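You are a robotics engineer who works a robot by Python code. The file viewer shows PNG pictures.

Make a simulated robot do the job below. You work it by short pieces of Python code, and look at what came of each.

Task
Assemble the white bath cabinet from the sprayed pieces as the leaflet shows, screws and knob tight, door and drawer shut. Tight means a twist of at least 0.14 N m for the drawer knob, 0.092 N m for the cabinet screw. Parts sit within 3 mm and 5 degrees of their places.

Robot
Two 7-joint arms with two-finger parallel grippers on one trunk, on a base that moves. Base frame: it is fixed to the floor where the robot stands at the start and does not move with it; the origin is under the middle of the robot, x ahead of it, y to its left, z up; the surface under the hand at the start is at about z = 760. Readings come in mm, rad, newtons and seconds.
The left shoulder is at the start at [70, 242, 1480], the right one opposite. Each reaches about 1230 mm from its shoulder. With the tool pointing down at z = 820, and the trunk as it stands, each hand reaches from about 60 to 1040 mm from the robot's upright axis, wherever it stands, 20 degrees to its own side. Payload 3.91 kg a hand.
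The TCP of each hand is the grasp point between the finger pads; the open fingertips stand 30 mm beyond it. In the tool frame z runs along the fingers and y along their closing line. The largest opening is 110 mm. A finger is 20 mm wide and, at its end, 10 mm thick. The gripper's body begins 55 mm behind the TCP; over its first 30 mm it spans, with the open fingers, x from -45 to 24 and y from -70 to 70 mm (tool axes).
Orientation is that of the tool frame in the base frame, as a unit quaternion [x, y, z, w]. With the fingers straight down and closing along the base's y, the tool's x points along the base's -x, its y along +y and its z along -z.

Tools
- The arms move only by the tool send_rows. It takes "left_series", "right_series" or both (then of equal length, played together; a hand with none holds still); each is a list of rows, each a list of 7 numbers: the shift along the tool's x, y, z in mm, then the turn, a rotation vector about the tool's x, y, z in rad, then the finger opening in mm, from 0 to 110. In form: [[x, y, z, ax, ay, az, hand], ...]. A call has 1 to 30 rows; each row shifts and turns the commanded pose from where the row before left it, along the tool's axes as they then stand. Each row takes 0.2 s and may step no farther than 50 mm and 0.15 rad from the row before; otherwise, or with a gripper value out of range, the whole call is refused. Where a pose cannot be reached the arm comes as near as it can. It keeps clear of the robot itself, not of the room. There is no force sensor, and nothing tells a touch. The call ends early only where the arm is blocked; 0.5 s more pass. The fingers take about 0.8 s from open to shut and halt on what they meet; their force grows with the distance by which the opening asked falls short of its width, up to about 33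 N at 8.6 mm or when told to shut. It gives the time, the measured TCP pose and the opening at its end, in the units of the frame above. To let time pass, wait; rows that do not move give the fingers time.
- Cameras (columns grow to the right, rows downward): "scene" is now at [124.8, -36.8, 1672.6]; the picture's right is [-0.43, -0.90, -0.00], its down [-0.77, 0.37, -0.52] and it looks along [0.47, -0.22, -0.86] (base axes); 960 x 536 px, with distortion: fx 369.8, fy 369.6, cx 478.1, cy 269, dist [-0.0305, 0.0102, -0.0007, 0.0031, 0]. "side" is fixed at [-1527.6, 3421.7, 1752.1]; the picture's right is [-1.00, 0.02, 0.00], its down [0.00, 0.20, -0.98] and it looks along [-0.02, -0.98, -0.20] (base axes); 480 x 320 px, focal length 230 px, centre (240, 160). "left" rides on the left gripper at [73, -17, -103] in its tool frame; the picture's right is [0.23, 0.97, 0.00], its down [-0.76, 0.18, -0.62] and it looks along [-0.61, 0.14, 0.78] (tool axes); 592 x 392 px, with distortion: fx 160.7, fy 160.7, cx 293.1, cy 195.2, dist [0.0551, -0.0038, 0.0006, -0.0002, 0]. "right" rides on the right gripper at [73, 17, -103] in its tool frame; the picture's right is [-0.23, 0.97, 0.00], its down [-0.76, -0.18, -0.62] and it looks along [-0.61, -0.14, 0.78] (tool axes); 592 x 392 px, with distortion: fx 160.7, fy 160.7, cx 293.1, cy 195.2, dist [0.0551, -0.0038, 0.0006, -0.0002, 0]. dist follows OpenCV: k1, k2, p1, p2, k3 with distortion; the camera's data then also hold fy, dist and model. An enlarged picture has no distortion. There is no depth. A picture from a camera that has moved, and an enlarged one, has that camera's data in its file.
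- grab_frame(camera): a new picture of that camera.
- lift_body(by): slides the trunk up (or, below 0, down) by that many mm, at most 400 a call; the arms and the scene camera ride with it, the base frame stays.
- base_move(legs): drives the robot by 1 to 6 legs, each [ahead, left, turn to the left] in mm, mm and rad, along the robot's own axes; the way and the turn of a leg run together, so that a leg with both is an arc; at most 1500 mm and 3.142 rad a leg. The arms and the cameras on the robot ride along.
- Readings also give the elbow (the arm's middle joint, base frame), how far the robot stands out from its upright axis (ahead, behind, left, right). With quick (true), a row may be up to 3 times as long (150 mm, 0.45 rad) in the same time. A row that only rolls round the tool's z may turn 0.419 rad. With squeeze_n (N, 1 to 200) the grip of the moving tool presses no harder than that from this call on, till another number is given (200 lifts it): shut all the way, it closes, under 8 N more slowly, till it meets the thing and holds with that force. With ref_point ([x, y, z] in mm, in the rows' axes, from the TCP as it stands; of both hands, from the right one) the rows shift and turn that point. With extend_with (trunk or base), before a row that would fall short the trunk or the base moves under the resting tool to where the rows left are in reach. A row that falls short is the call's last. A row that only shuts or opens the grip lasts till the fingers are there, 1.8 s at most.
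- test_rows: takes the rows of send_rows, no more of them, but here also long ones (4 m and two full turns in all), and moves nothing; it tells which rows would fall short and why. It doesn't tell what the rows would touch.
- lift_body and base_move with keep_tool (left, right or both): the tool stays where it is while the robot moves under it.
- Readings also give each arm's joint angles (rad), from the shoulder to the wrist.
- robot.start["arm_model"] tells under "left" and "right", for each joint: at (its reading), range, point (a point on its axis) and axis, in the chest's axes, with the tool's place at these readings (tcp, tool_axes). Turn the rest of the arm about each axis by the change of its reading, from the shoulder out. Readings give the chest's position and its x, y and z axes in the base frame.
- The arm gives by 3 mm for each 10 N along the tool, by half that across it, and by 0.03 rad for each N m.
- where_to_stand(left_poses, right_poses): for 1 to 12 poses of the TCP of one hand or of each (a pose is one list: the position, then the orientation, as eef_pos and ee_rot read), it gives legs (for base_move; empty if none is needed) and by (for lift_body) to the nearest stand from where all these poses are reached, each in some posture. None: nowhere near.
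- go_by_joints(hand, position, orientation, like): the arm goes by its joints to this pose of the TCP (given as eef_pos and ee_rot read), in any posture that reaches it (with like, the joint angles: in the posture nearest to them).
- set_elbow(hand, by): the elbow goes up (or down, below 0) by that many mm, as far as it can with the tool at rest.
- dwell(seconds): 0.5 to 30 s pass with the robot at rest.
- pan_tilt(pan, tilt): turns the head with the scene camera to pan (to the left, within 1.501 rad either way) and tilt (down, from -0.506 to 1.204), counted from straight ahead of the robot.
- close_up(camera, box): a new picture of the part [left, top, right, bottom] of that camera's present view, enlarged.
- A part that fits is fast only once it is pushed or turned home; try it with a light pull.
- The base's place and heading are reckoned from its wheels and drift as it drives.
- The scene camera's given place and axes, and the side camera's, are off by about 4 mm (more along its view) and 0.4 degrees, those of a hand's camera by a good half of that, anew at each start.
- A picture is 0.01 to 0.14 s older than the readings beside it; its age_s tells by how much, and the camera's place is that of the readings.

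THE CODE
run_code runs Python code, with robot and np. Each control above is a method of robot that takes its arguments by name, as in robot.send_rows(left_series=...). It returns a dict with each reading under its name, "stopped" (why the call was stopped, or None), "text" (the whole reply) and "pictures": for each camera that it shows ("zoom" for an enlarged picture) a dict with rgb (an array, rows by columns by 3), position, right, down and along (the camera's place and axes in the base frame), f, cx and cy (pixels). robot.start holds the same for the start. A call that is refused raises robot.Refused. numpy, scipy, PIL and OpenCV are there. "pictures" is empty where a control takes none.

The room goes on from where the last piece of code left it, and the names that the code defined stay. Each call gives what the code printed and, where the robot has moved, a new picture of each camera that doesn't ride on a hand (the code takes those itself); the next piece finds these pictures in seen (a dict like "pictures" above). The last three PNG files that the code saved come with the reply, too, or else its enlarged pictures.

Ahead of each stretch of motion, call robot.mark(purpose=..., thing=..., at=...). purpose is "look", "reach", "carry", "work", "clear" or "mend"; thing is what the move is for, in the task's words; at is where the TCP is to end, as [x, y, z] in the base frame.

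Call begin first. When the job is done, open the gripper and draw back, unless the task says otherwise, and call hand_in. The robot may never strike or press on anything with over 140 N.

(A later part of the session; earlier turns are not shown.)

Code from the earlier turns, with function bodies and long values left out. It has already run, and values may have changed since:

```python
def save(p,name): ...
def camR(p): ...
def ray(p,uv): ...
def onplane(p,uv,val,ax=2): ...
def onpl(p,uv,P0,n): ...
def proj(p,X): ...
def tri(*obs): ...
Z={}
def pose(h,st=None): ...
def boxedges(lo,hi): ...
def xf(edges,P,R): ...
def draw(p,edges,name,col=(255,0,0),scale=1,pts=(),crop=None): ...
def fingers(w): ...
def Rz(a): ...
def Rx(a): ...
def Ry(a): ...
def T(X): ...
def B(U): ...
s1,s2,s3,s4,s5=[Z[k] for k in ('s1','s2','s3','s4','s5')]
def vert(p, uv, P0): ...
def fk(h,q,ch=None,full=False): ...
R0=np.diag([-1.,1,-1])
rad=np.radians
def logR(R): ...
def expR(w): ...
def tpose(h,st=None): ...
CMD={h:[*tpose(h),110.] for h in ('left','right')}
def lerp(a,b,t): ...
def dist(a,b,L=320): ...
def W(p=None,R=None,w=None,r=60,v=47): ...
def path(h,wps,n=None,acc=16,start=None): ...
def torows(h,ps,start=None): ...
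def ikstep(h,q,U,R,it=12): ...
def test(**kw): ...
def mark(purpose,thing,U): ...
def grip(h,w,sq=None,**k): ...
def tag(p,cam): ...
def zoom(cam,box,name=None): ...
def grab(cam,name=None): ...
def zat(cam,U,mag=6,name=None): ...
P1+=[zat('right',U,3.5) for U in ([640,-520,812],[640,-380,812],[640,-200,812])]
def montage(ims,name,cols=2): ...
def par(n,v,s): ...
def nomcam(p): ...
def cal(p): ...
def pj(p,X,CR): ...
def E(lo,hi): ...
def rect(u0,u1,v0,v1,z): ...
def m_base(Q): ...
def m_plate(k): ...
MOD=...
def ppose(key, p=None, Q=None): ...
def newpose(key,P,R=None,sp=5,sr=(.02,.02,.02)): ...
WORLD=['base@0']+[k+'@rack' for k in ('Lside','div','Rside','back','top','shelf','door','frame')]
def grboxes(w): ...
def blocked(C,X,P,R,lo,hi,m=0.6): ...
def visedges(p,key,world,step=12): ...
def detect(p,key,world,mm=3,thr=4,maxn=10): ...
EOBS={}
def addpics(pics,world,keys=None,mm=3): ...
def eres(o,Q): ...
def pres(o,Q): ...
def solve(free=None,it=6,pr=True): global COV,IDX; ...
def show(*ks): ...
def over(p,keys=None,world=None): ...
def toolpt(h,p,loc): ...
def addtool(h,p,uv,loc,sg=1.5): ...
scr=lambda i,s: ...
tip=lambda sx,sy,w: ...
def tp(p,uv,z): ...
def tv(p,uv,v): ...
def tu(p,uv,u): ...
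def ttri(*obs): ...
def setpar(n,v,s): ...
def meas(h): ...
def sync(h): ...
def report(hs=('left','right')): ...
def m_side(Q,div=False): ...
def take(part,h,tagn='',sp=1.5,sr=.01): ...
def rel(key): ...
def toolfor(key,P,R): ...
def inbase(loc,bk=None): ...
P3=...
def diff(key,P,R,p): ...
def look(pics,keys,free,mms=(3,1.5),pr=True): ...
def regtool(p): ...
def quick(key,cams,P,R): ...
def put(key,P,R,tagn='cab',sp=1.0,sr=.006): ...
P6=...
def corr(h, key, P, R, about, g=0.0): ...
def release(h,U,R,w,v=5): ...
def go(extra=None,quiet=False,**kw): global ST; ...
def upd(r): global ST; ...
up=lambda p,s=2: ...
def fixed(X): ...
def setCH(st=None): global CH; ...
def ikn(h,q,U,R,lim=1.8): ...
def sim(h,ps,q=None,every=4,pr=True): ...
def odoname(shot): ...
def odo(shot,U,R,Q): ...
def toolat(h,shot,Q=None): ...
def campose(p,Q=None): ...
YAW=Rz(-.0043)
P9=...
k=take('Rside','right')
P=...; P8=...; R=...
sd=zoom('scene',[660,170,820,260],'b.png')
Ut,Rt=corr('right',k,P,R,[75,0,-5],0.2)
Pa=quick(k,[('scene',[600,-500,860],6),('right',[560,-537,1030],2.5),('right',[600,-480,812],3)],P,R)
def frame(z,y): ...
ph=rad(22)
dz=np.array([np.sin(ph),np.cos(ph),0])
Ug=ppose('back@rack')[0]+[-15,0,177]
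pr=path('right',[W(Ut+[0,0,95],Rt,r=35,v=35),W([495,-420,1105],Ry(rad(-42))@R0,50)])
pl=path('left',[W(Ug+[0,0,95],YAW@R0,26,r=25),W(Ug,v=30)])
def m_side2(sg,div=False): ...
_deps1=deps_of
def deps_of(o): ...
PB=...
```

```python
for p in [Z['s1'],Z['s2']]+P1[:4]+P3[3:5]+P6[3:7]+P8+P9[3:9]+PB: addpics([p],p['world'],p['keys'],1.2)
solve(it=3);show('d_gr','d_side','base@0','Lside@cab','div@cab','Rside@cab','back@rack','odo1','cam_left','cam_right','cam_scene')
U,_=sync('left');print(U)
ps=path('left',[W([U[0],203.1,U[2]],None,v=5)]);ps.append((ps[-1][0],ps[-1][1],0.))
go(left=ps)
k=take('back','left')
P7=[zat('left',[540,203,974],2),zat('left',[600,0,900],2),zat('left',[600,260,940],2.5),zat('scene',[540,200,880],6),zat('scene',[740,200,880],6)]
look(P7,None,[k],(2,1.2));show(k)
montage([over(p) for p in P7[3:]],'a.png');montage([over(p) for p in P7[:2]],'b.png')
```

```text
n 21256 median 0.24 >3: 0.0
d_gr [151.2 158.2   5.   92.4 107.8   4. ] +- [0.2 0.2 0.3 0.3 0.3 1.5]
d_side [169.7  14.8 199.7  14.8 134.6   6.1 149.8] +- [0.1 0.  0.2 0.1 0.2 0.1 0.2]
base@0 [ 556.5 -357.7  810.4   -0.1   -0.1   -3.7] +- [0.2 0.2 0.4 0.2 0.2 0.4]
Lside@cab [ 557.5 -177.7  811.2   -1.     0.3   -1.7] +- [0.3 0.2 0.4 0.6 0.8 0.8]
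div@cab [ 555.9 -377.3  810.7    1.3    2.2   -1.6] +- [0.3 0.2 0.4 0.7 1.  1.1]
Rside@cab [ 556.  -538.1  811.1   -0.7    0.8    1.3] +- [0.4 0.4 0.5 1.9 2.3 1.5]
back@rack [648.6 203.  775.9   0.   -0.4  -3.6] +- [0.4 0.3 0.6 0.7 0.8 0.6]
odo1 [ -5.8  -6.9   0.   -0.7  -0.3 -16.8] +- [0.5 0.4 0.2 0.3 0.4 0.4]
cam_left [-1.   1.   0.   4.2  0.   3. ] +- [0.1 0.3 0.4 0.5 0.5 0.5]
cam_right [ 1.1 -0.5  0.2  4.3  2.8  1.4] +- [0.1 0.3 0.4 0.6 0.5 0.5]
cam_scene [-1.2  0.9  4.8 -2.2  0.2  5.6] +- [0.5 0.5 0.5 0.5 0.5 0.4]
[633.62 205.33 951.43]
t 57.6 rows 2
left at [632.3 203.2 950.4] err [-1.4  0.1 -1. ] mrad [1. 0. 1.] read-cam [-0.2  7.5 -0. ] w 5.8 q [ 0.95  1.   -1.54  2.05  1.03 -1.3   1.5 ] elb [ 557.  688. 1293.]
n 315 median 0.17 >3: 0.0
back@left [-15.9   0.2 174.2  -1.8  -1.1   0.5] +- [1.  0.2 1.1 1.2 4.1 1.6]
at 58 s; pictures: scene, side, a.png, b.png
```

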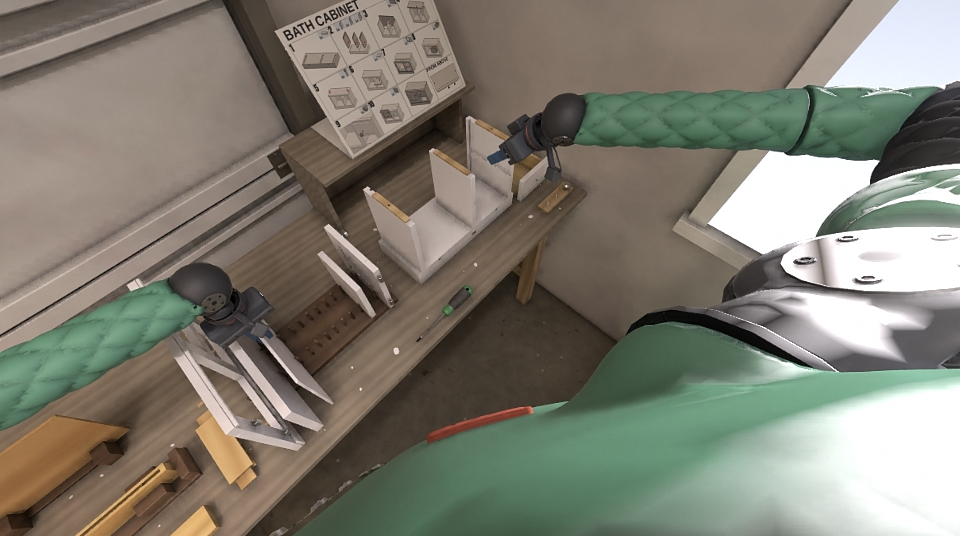

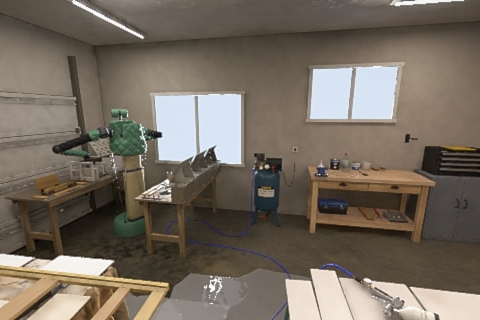

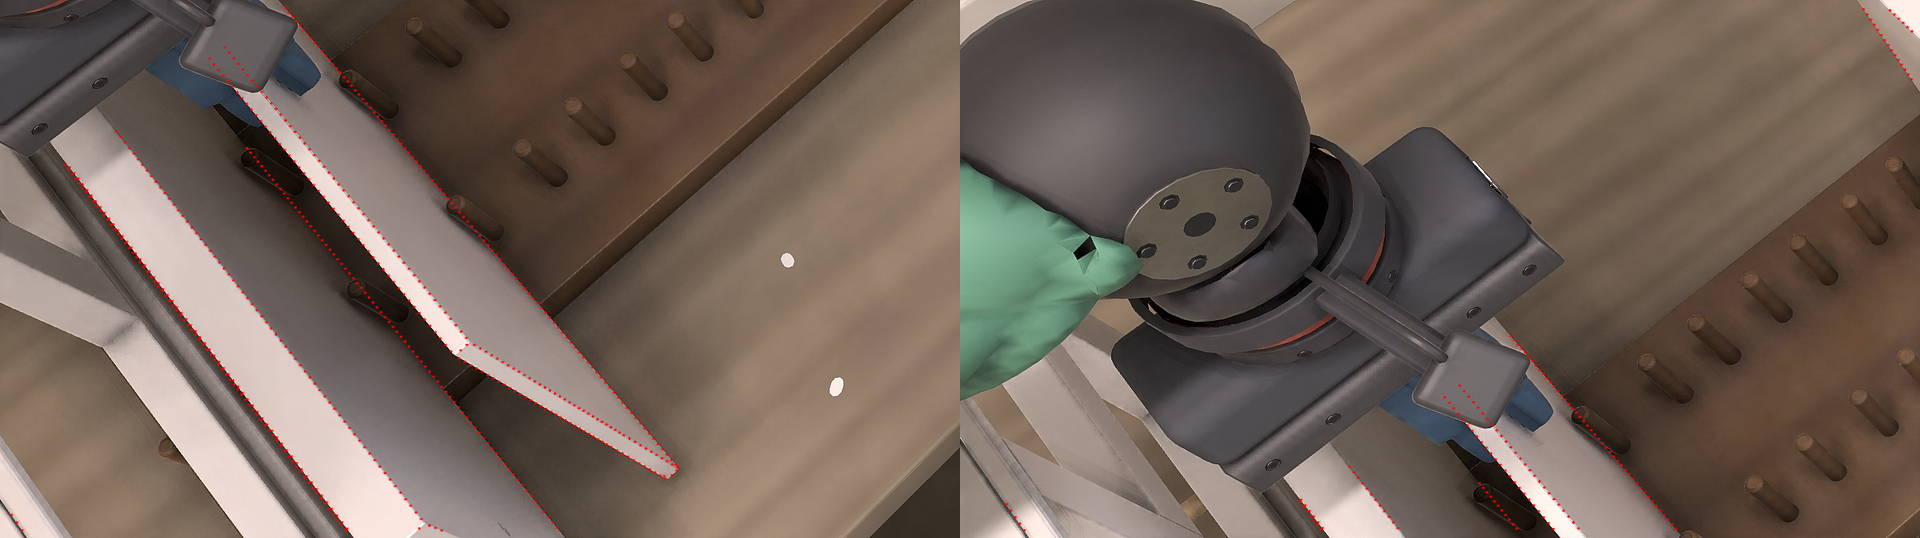

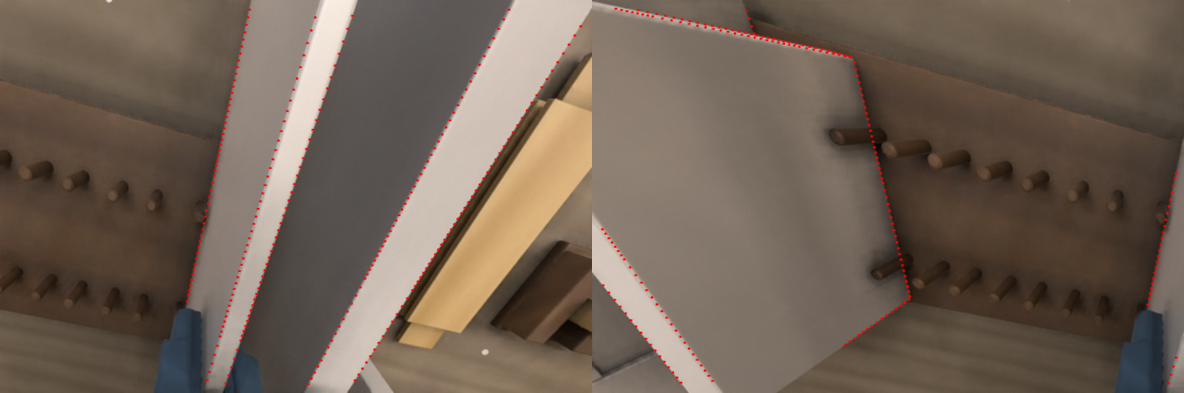

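```python
def onpart(key,loc): P,R=ppose(key);return P+R@np.array(loc,float)
def backgoal(z):
    a=onpart('Lside@cab',[154.7,-2.5,z]);b=onpart('Rside@cab',[154.7,2.5,z]);d=b-a
    return (a+b)/2,Rz(np.arctan2(d[1],d[0])),np.linalg.norm(d)
P,R,gap=backgoal(200);print(P,gap,logR(R))
Ut,Rt=toolfor(k,P+[0,0,14],R);U,Rc=sync('left');print(Ut)
ps=path('left',[W(U+[0,0,55],None,r=10,v=30),W([U[0],U[1]-8,1212],None,r=50),W([U[0]+5,70,1222],None,r=50),W([690,-250,1225],Rt,r=70),W([Ut[0],Ut[1],1222],Rt,r=20),W(Ut,Rt,v=20)])
p_,r_=rel(k)
for b in ps: print(b[0].round(),[(b[0]+b[1]@(p_+r_@np.array([s*177,0,0]))).round() for s in(-1,1)])
q,mv,me,mm=sim('left',ps);tt=robot.test_rows(left_series=torows('left',ps))['text'];print(tt)
```

```text
[ 711.54 -358.29 1011.07] 355.09397824427106 [-0.   -0.   -1.57]
[ 711.68 -342.68 1199.3 ]
[633. 203. 959.] [array([472., 204., 785.]), array([826., 202., 785.])]
[633. 203. 982.] [array([472., 204., 808.]), array([826., 202., 808.])]
[ 633.  202. 1014.] [array([472., 203., 840.]), array([826., 202., 840.])]
[ 633.  201. 1058.] [array([472., 202., 884.]), array([826., 200., 884.])]
[ 633.  199. 1105.] [array([472., 200., 930.]), array([826., 198., 931.])]
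[ 633.  197. 1151.] [array([472., 198., 977.]), array([826., 197., 977.])]
[ 633.  187. 1196.] [array([ 472.,  188., 1021.]), array([ 826.,  186., 1022.])]
[ 635.  147. 1216.] [array([ 473.,  148., 1041.]), array([ 827.,  146., 1042.])]
[ 637.  101. 1219.] [array([ 475.,  102., 1045.]), array([ 829.,   99., 1046.])]
[ 640.   60. 1222.] [array([ 479.,   72., 1047.]), array([ 832.,   46., 1048.])]
[ 644.   32. 1222.] [array([ 486.,   63., 1048.]), array([ 833.,   -4., 1048.])]
[ 648.    8. 1223.] [array([ 494.,   57., 1048.]), array([ 832.,  -51., 1049.])]
[ 652.  -17. 1223.] [array([ 506.,   50., 1048.]), array([ 827.,  -98., 1049.])]
[ 656.  -42. 1223.] [array([ 519.,   43., 1049.]), array([ 820., -143., 1049.])]
[ 660.  -67. 1223.] [array([ 534.,   34., 1049.]), array([ 810., -187., 1049.])]
[ 664.  -92. 1224.] [array([ 552.,   24., 1049.]), array([ 799., -230., 1049.])]
[ 668. -117. 1224.] [array([ 571.,   12., 1049.]), array([ 785., -270., 1050.])]
[ 672. -141. 1224.] [array([ 591.,   -2., 1050.]), array([ 770., -308., 1050.])]
[ 676. -166. 1224.] [array([ 612.,  -18., 1050.]), array([ 753., -343., 1050.])]
[ 680. -191. 1224.] [array([ 635.,  -36., 1050.]), array([ 735., -376., 1050.])]
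[ 684. -216. 1225.] [array([ 658.,  -57., 1050.]), array([ 716., -406., 1050.])]
[ 690. -248. 1225.] [array([ 681.,  -87., 1050.]), array([ 702., -440., 1050.])]
[ 699. -290. 1224.] [array([ 698., -128., 1049.]), array([ 700., -482., 1049.])]
[ 708. -327. 1222.] [array([ 709., -166., 1048.]), array([ 707., -520., 1048.])]
[ 712. -342. 1207.] [array([ 712., -181., 1033.]), array([ 711., -535., 1033.])]
[ 712. -343. 1199.] [array([ 712., -181., 1025.]), array([ 711., -535., 1025.])]
3 [ 633.  201. 1058.] [ 1.07  1.03 -1.47  2.18  1.16 -1.45  1.53] elb [ 570.  696. 1332.] wr [ 624.  204. 1255.] 
7 [ 635.  147. 1216.] [ 1.26  0.95 -1.35  2.23  1.4  -1.65  1.62] elb [ 615.  649. 1379.] wr [ 626.  150. 1413.] 
11 [ 648.    8. 1223.] [ 1.31  0.67 -1.39  2.04  1.4  -1.68  1.4 ] elb [ 671.  508. 1370.] wr [ 639.   11. 1420.] 
15 [ 664.  -92. 1224.] [ 1.36  0.49 -1.42  1.85  1.4  -1.67  0.91] elb [ 688.  409. 1378.] wr [ 656.  -89. 1421.] 
19 [ 680. -191. 1224.] [ 1.4   0.31 -1.45  1.63  1.41 -1.64  0.39] elb [ 687.  311. 1391.] wr [ 672. -188. 1421.] 
23 [ 708. -327. 1222.] [ 1.43  0.05 -1.48  1.24  1.41 -1.61 -0.02] elb [ 653.  174. 1406.] wr [ 700. -324. 1419.] 
25 [ 712. -343. 1199.] [ 1.41  0.01 -1.49  1.18  1.39 -1.59 -0.05] elb [ 644.  157. 1396.] wr [ 703. -340. 1396.] 
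min elbow v 157 max err 0.0 limit margin 0.25
every row is in reach
at 58 s; pictures: scene, side
```

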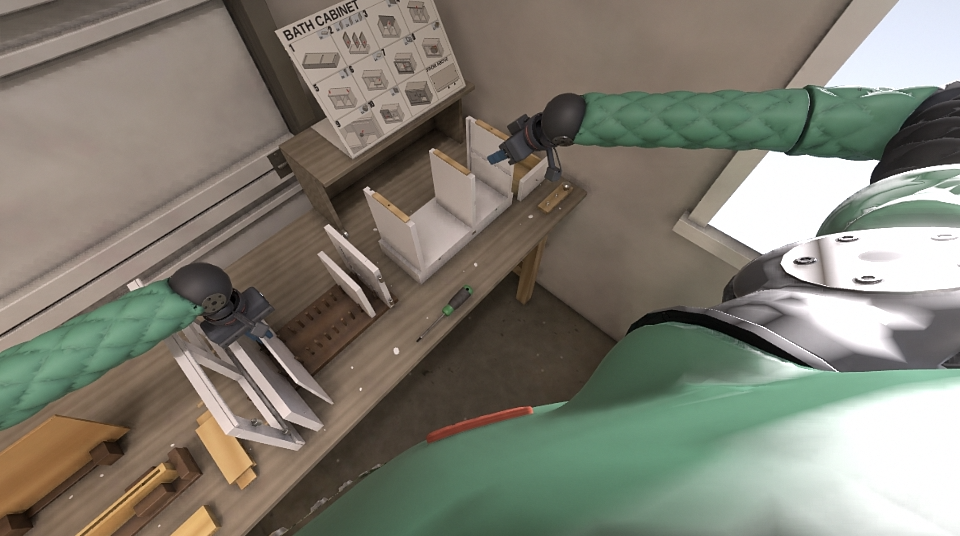

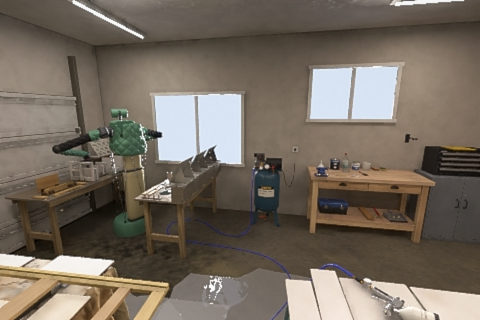

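```python
mark('carry','back panel',Ut);go(left=ps)
def backviews(z): return [zat('scene',[712,-180,1010],6),zat('scene',[712,-520,1010],6),zat('right',[700,-533,1000],4),zat('right',[700,-180,1030],3),zat('right',[600,-377,950],2),zat('left',[690,-520,1010],3),zat('left',[640,-377,1000],2.5),zat('left',[640,-230,900],2)]
PC=backviews(0)
look(PC,['base@0','Lside@cab','div@cab','Rside@cab',k],[k,'Rside@cab','Lside@cab','div@cab']);P,R,gap=backgoal(200);diff(k,P,R,PC[0]);show(k);print(gap)
montage([over(p) for p in PC[:2]],'a.png');montage([over(p) for p in PC[2:]],'b.png')
```

```text
t 63.9 rows 26
left at [ 711.8 -342.7 1199.1] err [ 0.1  0.  -0.3] mrad [ 0. -1. -5.] read-cam [ 9.2  8.3 -0.2] w 5.8 q [ 1.42  0.05 -1.49  1.21  1.4  -1.58 -0.04] elb [ 651.  172. 1398.]
n 4531 median 0.32 >3: 0.0
part - goal [-0.94  1.49 13.05] mrad [ 0.6  1.9 -2.7]
back@left [-15.3   0.2 174.8  -1.1   1.4  -0.8] +- [0.3 0.1 0.4 0.7 1.6 0.9]
355.0963750925307
at 64 s; pictures: scene, side, a.png, b.png
```

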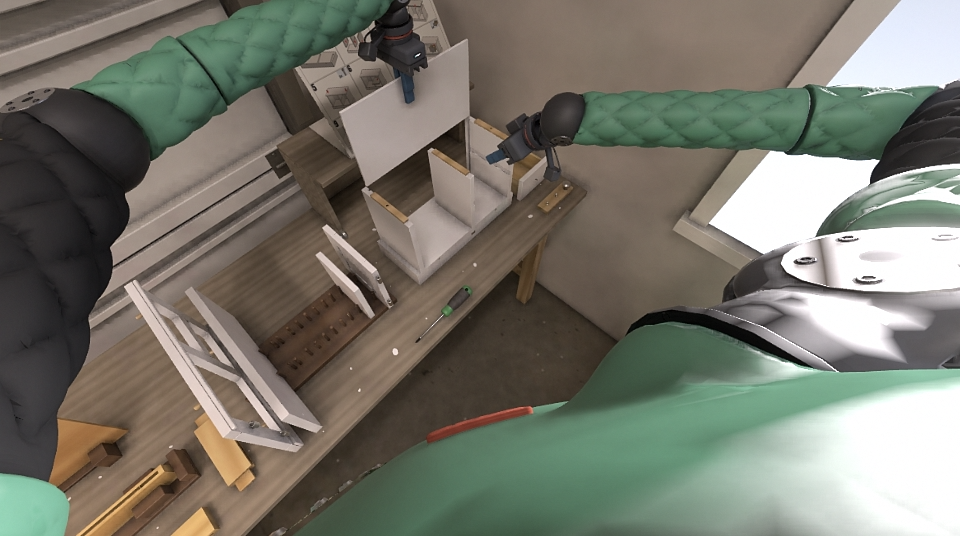

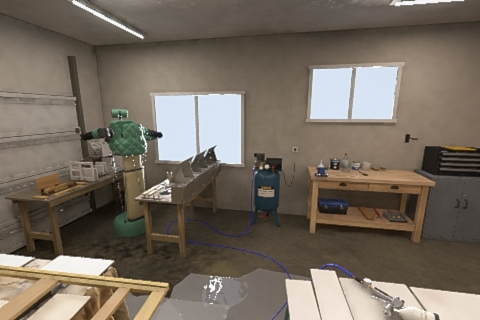

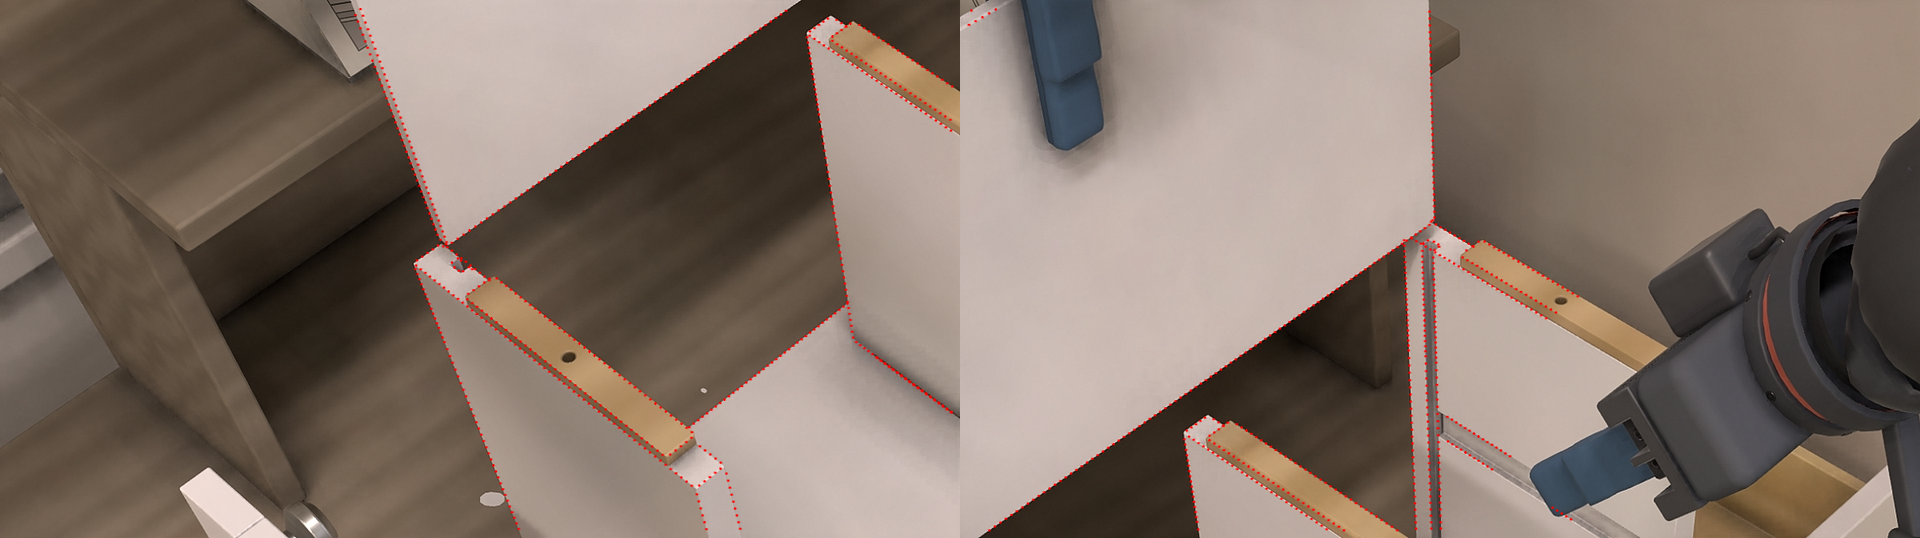

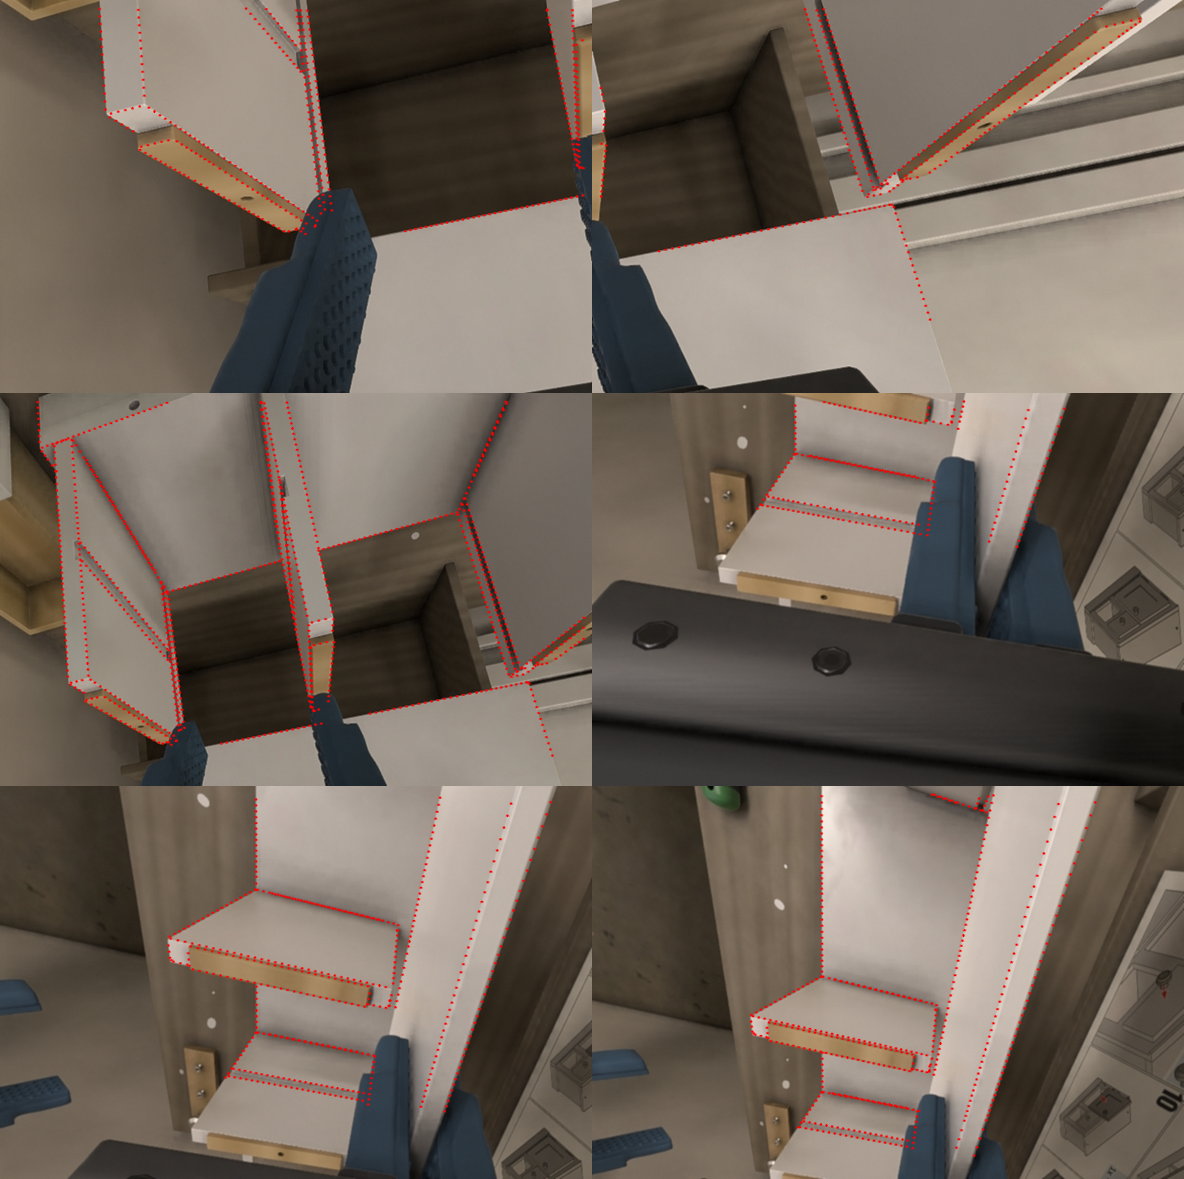

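```python
solve(it=2);P,R,gap=backgoal(200);diff(k,P,R,PC[0])
Ut,Rt=corr('left',k,P,R,[0,0,0],0.8);print(Ut)
mark('work','back panel',Ut+[0,0,-200])
go(left=path('left',[W(Ut+[0,0,5],Rt,r=2,v=5),W(Ut+[0,0,-6],Rt,v=3)]))
PD=backviews(0);look(PD,['base@0','Lside@cab','div@cab','Rside@cab',k],[]);diff(k,P,R,PD[0])
montage([p['rgb'] for p in PD[:2]],'a.png')
```

```text
n 22826 median 0.24 >3: 0.0
part - goal [-0.97  1.52 13.19] mrad [ 0.3  1.7 -2.8]
[ 711.25 -343.16 1185.82]
t 65.6 rows 7
left at [ 710.4 -344.  1181.6] err [-0.8 -0.9  1.8] mrad [14.  8.  9.] read-cam [7.4 9.8 0.6] w 5.8 q [ 1.4   0.04 -1.5   1.19  1.39 -1.58 -0.04] elb [ 644.  168. 1388.]
n 1086 median 0.44 >3: 0.0
part - goal [-2.3  -1.55 -4.37] mrad [-7.8 13.9  8.2]
at 66 s; pictures: scene, side, a.png
```

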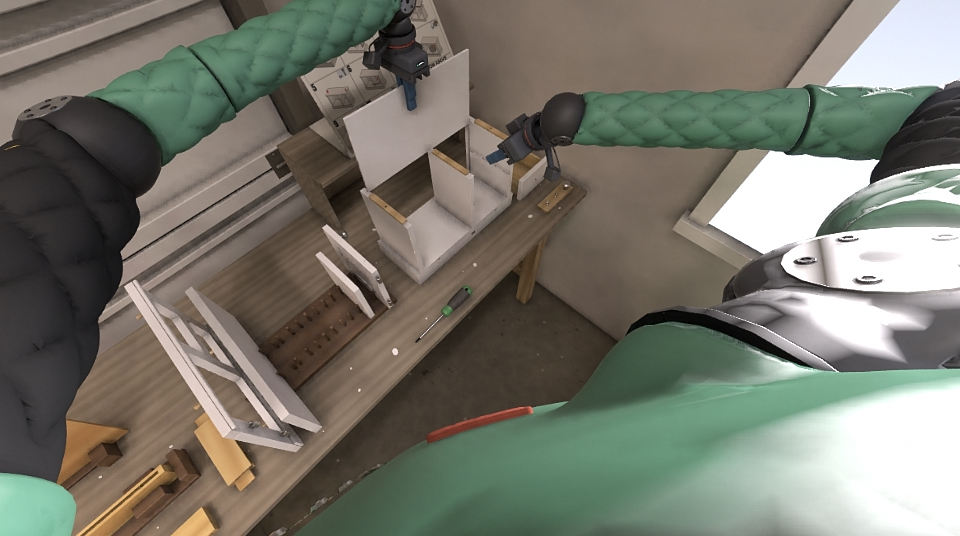

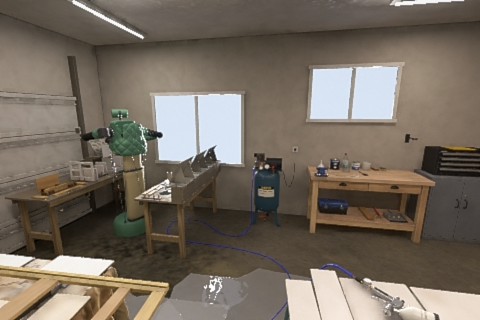

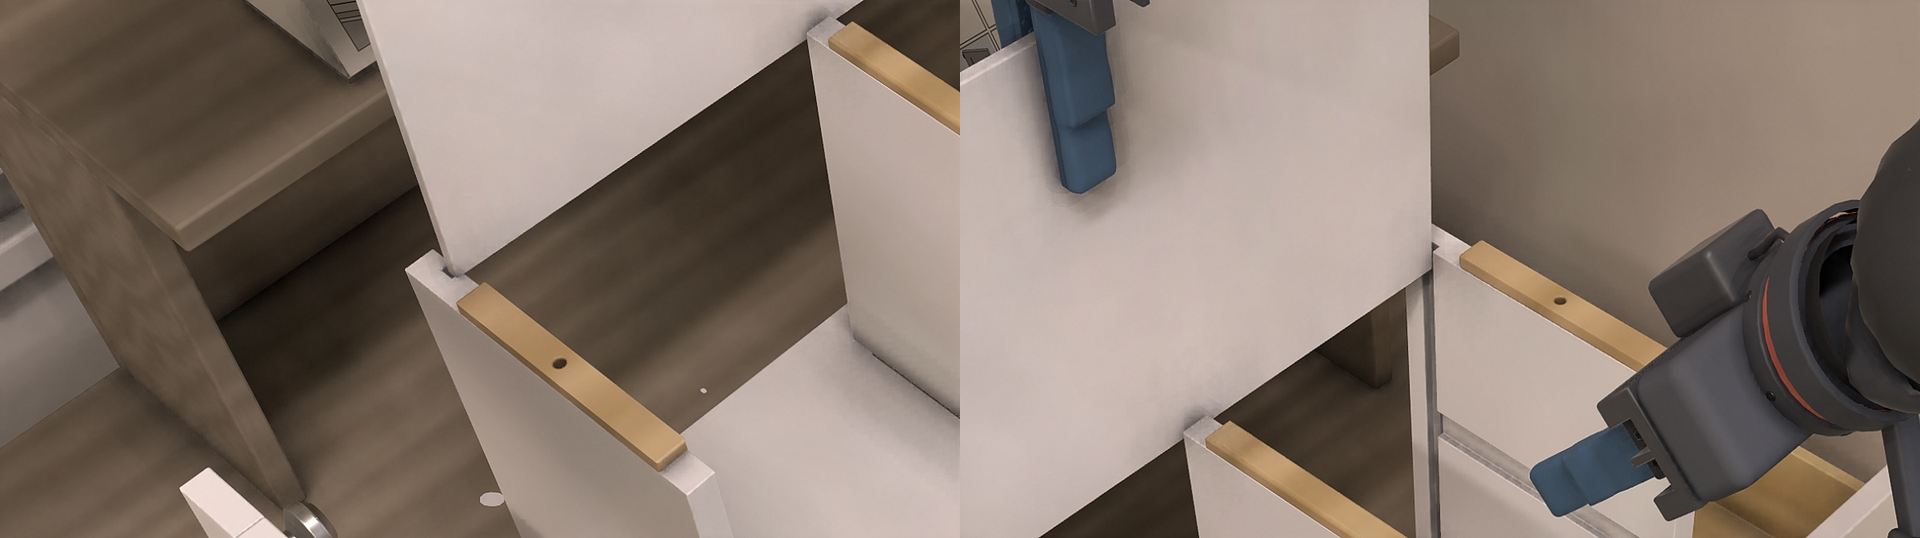

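```python
def forget(pics):
    ids={id(p) for p in pics}
    for kk in [kk for kk in EOBS if kk[0] in ids]: del EOBS[kk]
def move(key,tagn,sp=1.5,sr=(.03,.01,.01),dr=(0,0,0)):
    P,R=ppose(key);nk=key.split('@')[0]+'@'+tagn;newpose(nk,P,expR(np.array(dr,float))@R,sp=sp,sr=sr);WORLD[WORLD.index(key)]=nk;return nk
forget(PD);kl=move('Lside@cab','c2',dr=(-.025,0,0))
look(PD,['base@0',kl,'div@cab','Rside@cab',k],[kl,k],(4,2,1.2));show(kl,k);print(logR(ppose(kl)[1])*1000)
Pk,Rk=ppose(k,PD[0])
for s,key in((-1,kl),(1,'Rside@cab')):
    X=Pk+Rk@[s*177,0,0];Ps,Rs=ppose(key);print(key,((X-Ps)@Rs).round(1))
draw(PD[0],[],'a.png',scale=6,crop=(390,220,510,310));montage([over(p) for p in PD[2:6]],'b.png')
```

```text
n 1531 median 0.32 >3: 0.0
Lside@c2 [ 556.7 -177.7  812.     4.2    1.7   -0.8] +- [0.5 0.5 0.3 2.  2.3 2.2]
back@left [-14.6   0.2 174.5  -0.7   4.6  -1.1] +- [0.2 0.1 0.2 0.6 1.5 0.8]
[-21.75   1.91  -5.66]
Lside@c2 [151.8  -4.2 198.3]
Rside@cab [154.5   6.  192.6]
at 66 s; pictures: a.png, b.png
```

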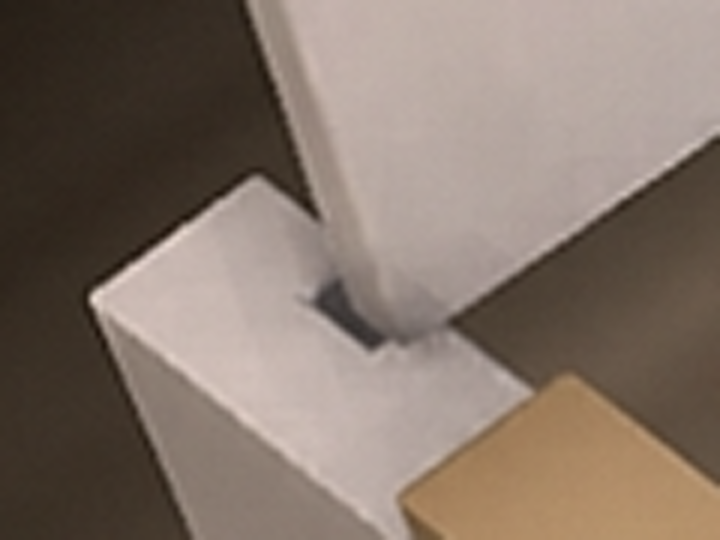

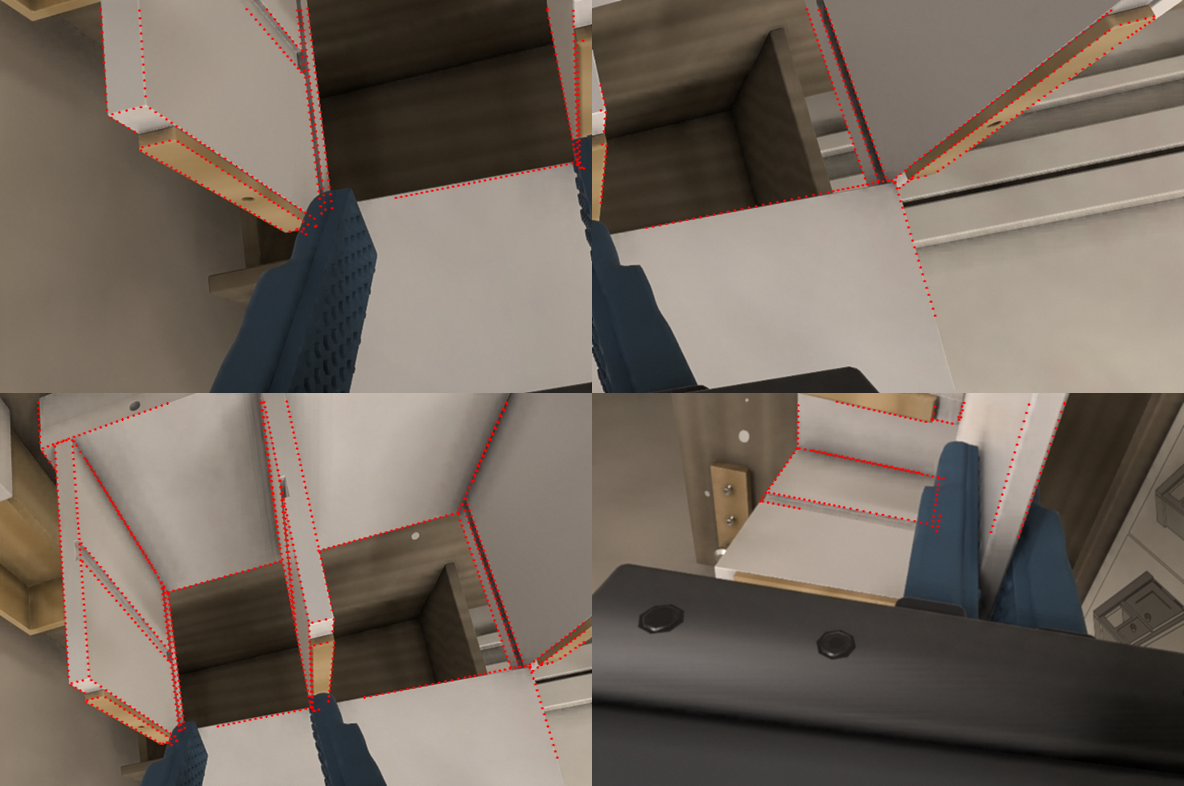

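```python
def turnabout(c,w,piv,shift=(0,0,0)):
    E_=expR(np.array(w,float));piv=np.array(piv,float);return piv+E_@(c[0]-piv)+np.array(shift,float),E_@c[1]
Ua,Ra=turnabout(CMD['left'],[.022,0,-.004],P+[0,0,-6],[0.7,-0.3,4])
mark('mend','back panel',Ua)
go(left=path('left',[W(Ua,Ra,v=3)]))
kl=move(kl,'c3',dr=(.02,0,0))
def corners(p):
    Pk,Rk=ppose(k,p)
    for s,key in((-1,[w for w in WORLD if w.startswith('Lside')][0]),(1,[w for w in WORLD if w.startswith('Rside')][0])):
        X=Pk+Rk@[s*177,0,0];Ps,Rs=ppose(key);print(key,((X-Ps)@Rs).round(1),'side tilt',(logR(Rs)*1000).round(1))
PE=backviews(0);look(PE,['base@0',kl,'div@cab','Rside@cab',k],[kl],(4,2,1.2));corners(PE[0]);diff(k,P,R,PE[0])
montage([p['rgb'] for p in PE[:2]],'a.png')
```

```text
t 66.9 rows 5
left at [ 711.4 -348.6 1185.4] err [-0.6 -1.3  1.3] mrad [-3.  8.  6.] read-cam [ 8.8  9.1 -1.4] w 6.0 q [ 1.4   0.03 -1.49  1.17  1.39 -1.58 -0.05] elb [ 642.  164. 1393.]
n 1216 median 0.36 >3: 0.0
Lside@c3 [153.4  -2.8 202.7] side tilt [ 4.9  1.5 -6.3]
Rside@cab [154.2   2.4 195. ] side tilt [ 0.2  1.2 -3.2]
part - goal [ 0.75 -0.89 -1.11] mrad [-8.6 22.3  2.4]
at 67 s; pictures: scene, side, a.png
```

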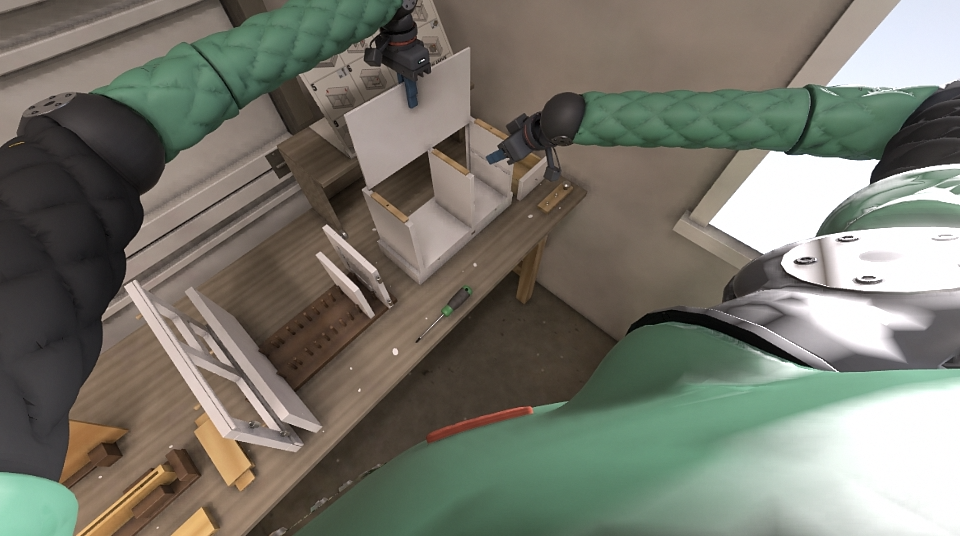

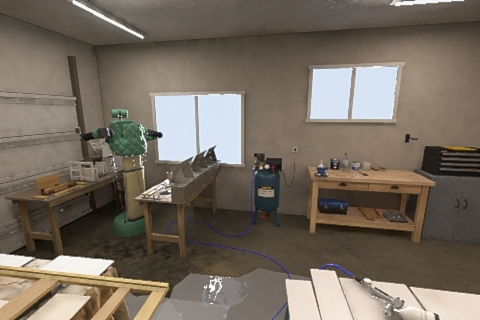

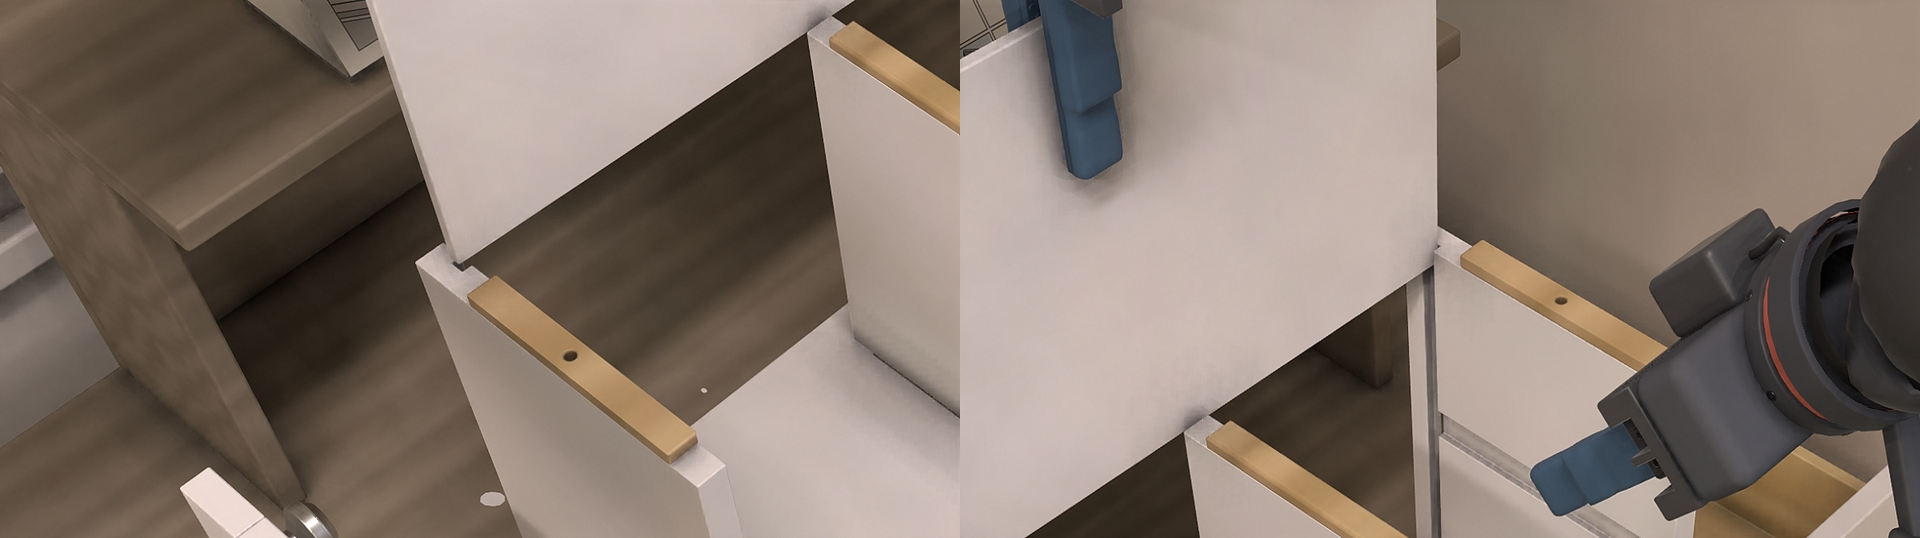

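```python
Pk,Rk=ppose(k,PE[0]);cr=Pk+Rk@[177,0,0]
c1=turnabout(CMD['left'],[0,0,-.0035],cr,[.2,0,0])
c2=turnabout(c1,[-.012,0,0],Pk,[0,0,-6.5])
go(left=path('left',[W(*c1,r=0,v=2),W(*c2,v=2.5)]))
kl=move(kl,'c4')
PE=backviews(0);look(PE,['base@0',kl,'div@cab','Rside@cab',k],[kl],(4,2,1.2));corners(PE[0]);diff(k,P,R,PE[0])
montage([p['rgb'] for p in PE[:2]],'a.png')
```

```text
t 68.0 rows 5
left at [ 712.1 -345.7 1179.4] err [-0.8 -0.5  2. ] mrad [15.  4.  2.] read-cam [ 8.5  8.3 -1.1] w 6.0 q [ 1.4   0.03 -1.5   1.17  1.38 -1.58 -0.06] elb [ 644.  165. 1390.]
n 1148 median 0.33 >3: 0.0
Lside@c4 [156.9  -2.8 198.3] side tilt [-12.7   1.2  -6.2]
Rside@cab [154.9   6.  188.7] side tilt [ 0.2  1.2 -3.2]
part - goal [-2.84  1.18 -6.4 ] mrad [-3.8 28.3 -5.5]
at 68 s; pictures: scene, side, a.png
```

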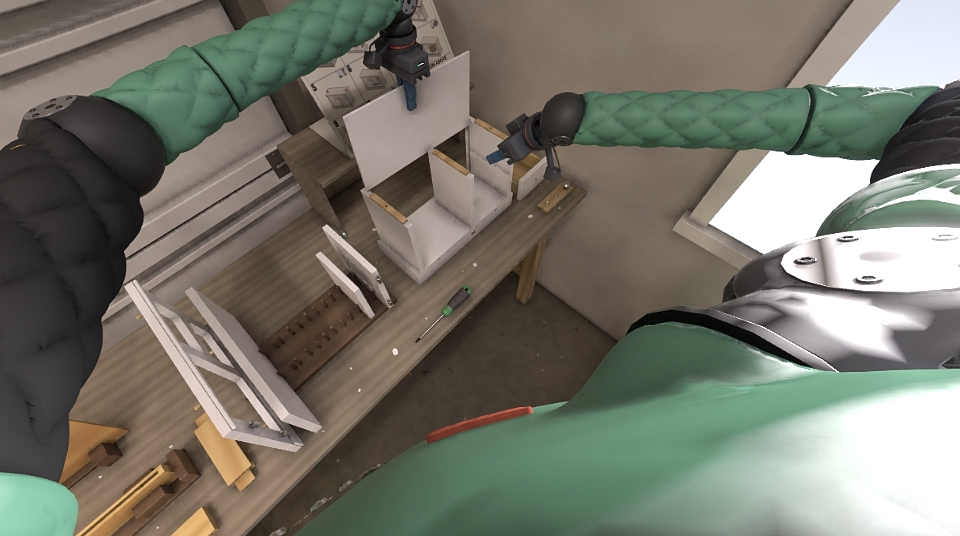

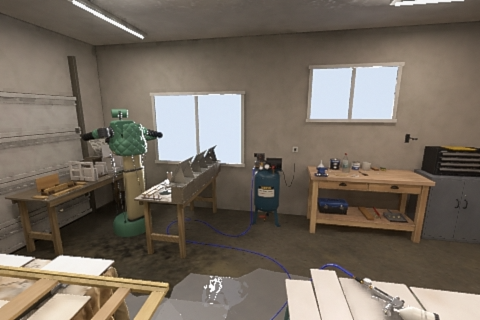

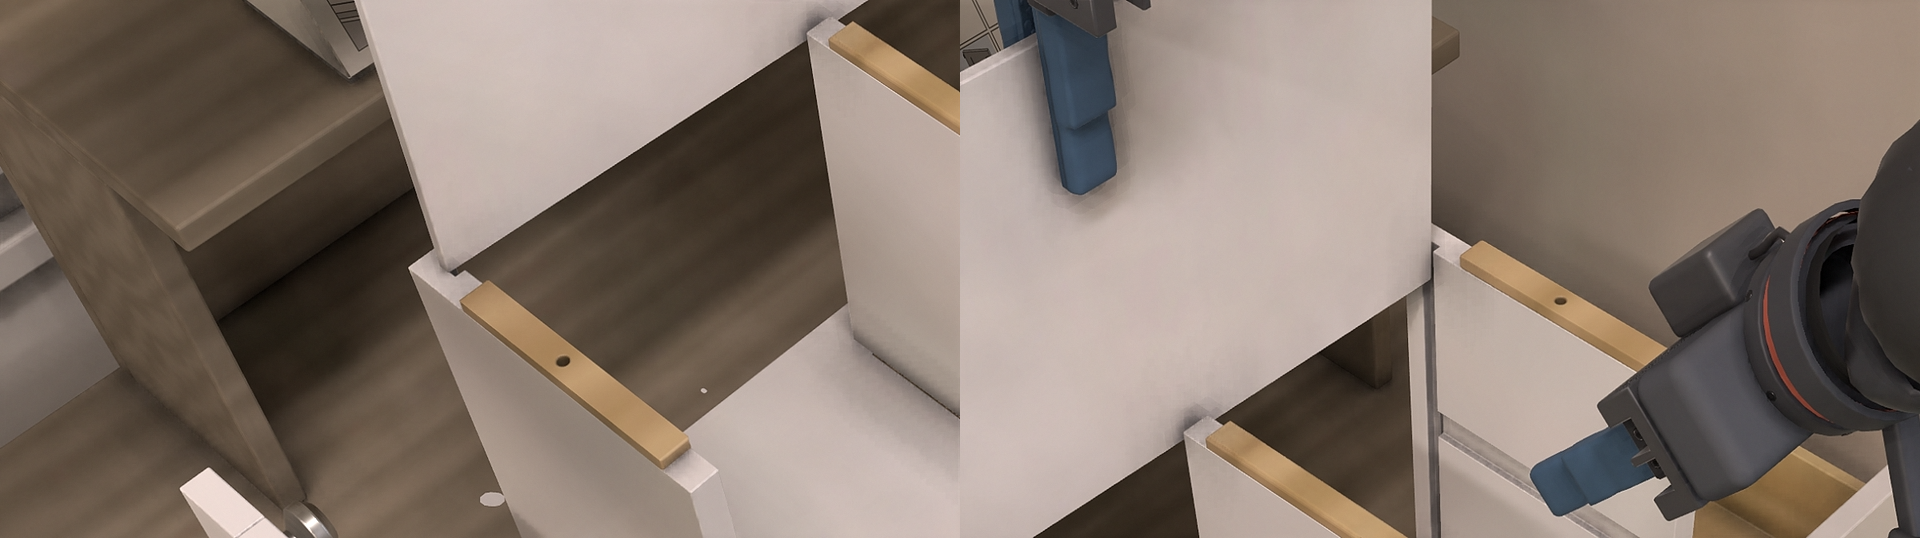

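```python
Pk,Rk=ppose(k,PE[0]);cr=Pk+Rk@[177,0,0]
c1=turnabout(CMD['left'],[0,0,.010],cr,[0,-.5,0])
go(left=path('left',[W(*c1,v=1.2)]))
kl=move(kl,'c5',dr=(.006,0,0))
PE=backviews(0);look(PE,['base@0',kl,'div@cab','Rside@cab',k],[kl],(4,2,1.2));corners(PE[0]);diff(k,P,R,PE[0])
montage([p['rgb'] for p in PE[:2]],'a.png')
```

```text
t 69.1 rows 5
left at [ 711.1 -346.8 1177.5] err [ 0.1 -1.1  0.1] mrad [13.  3. -3.] read-cam [ 9.5  9.  -0.7] w 5.9 q [ 1.4   0.03 -1.5   1.17  1.38 -1.58 -0.05] elb [ 644.  165. 1389.]
n 1166 median 0.36 >3: 0.0
Lside@c5 [155.3  -4.1 196.4] side tilt [-15.3   1.4  -5.4]
Rside@cab [155.    5.  187.6] side tilt [ 0.2  1.2 -3.2]
part - goal [-1.87  0.34 -7.8 ] mrad [-3.1 26.2 -0.4]
at 69 s; pictures: scene, side, a.png
```

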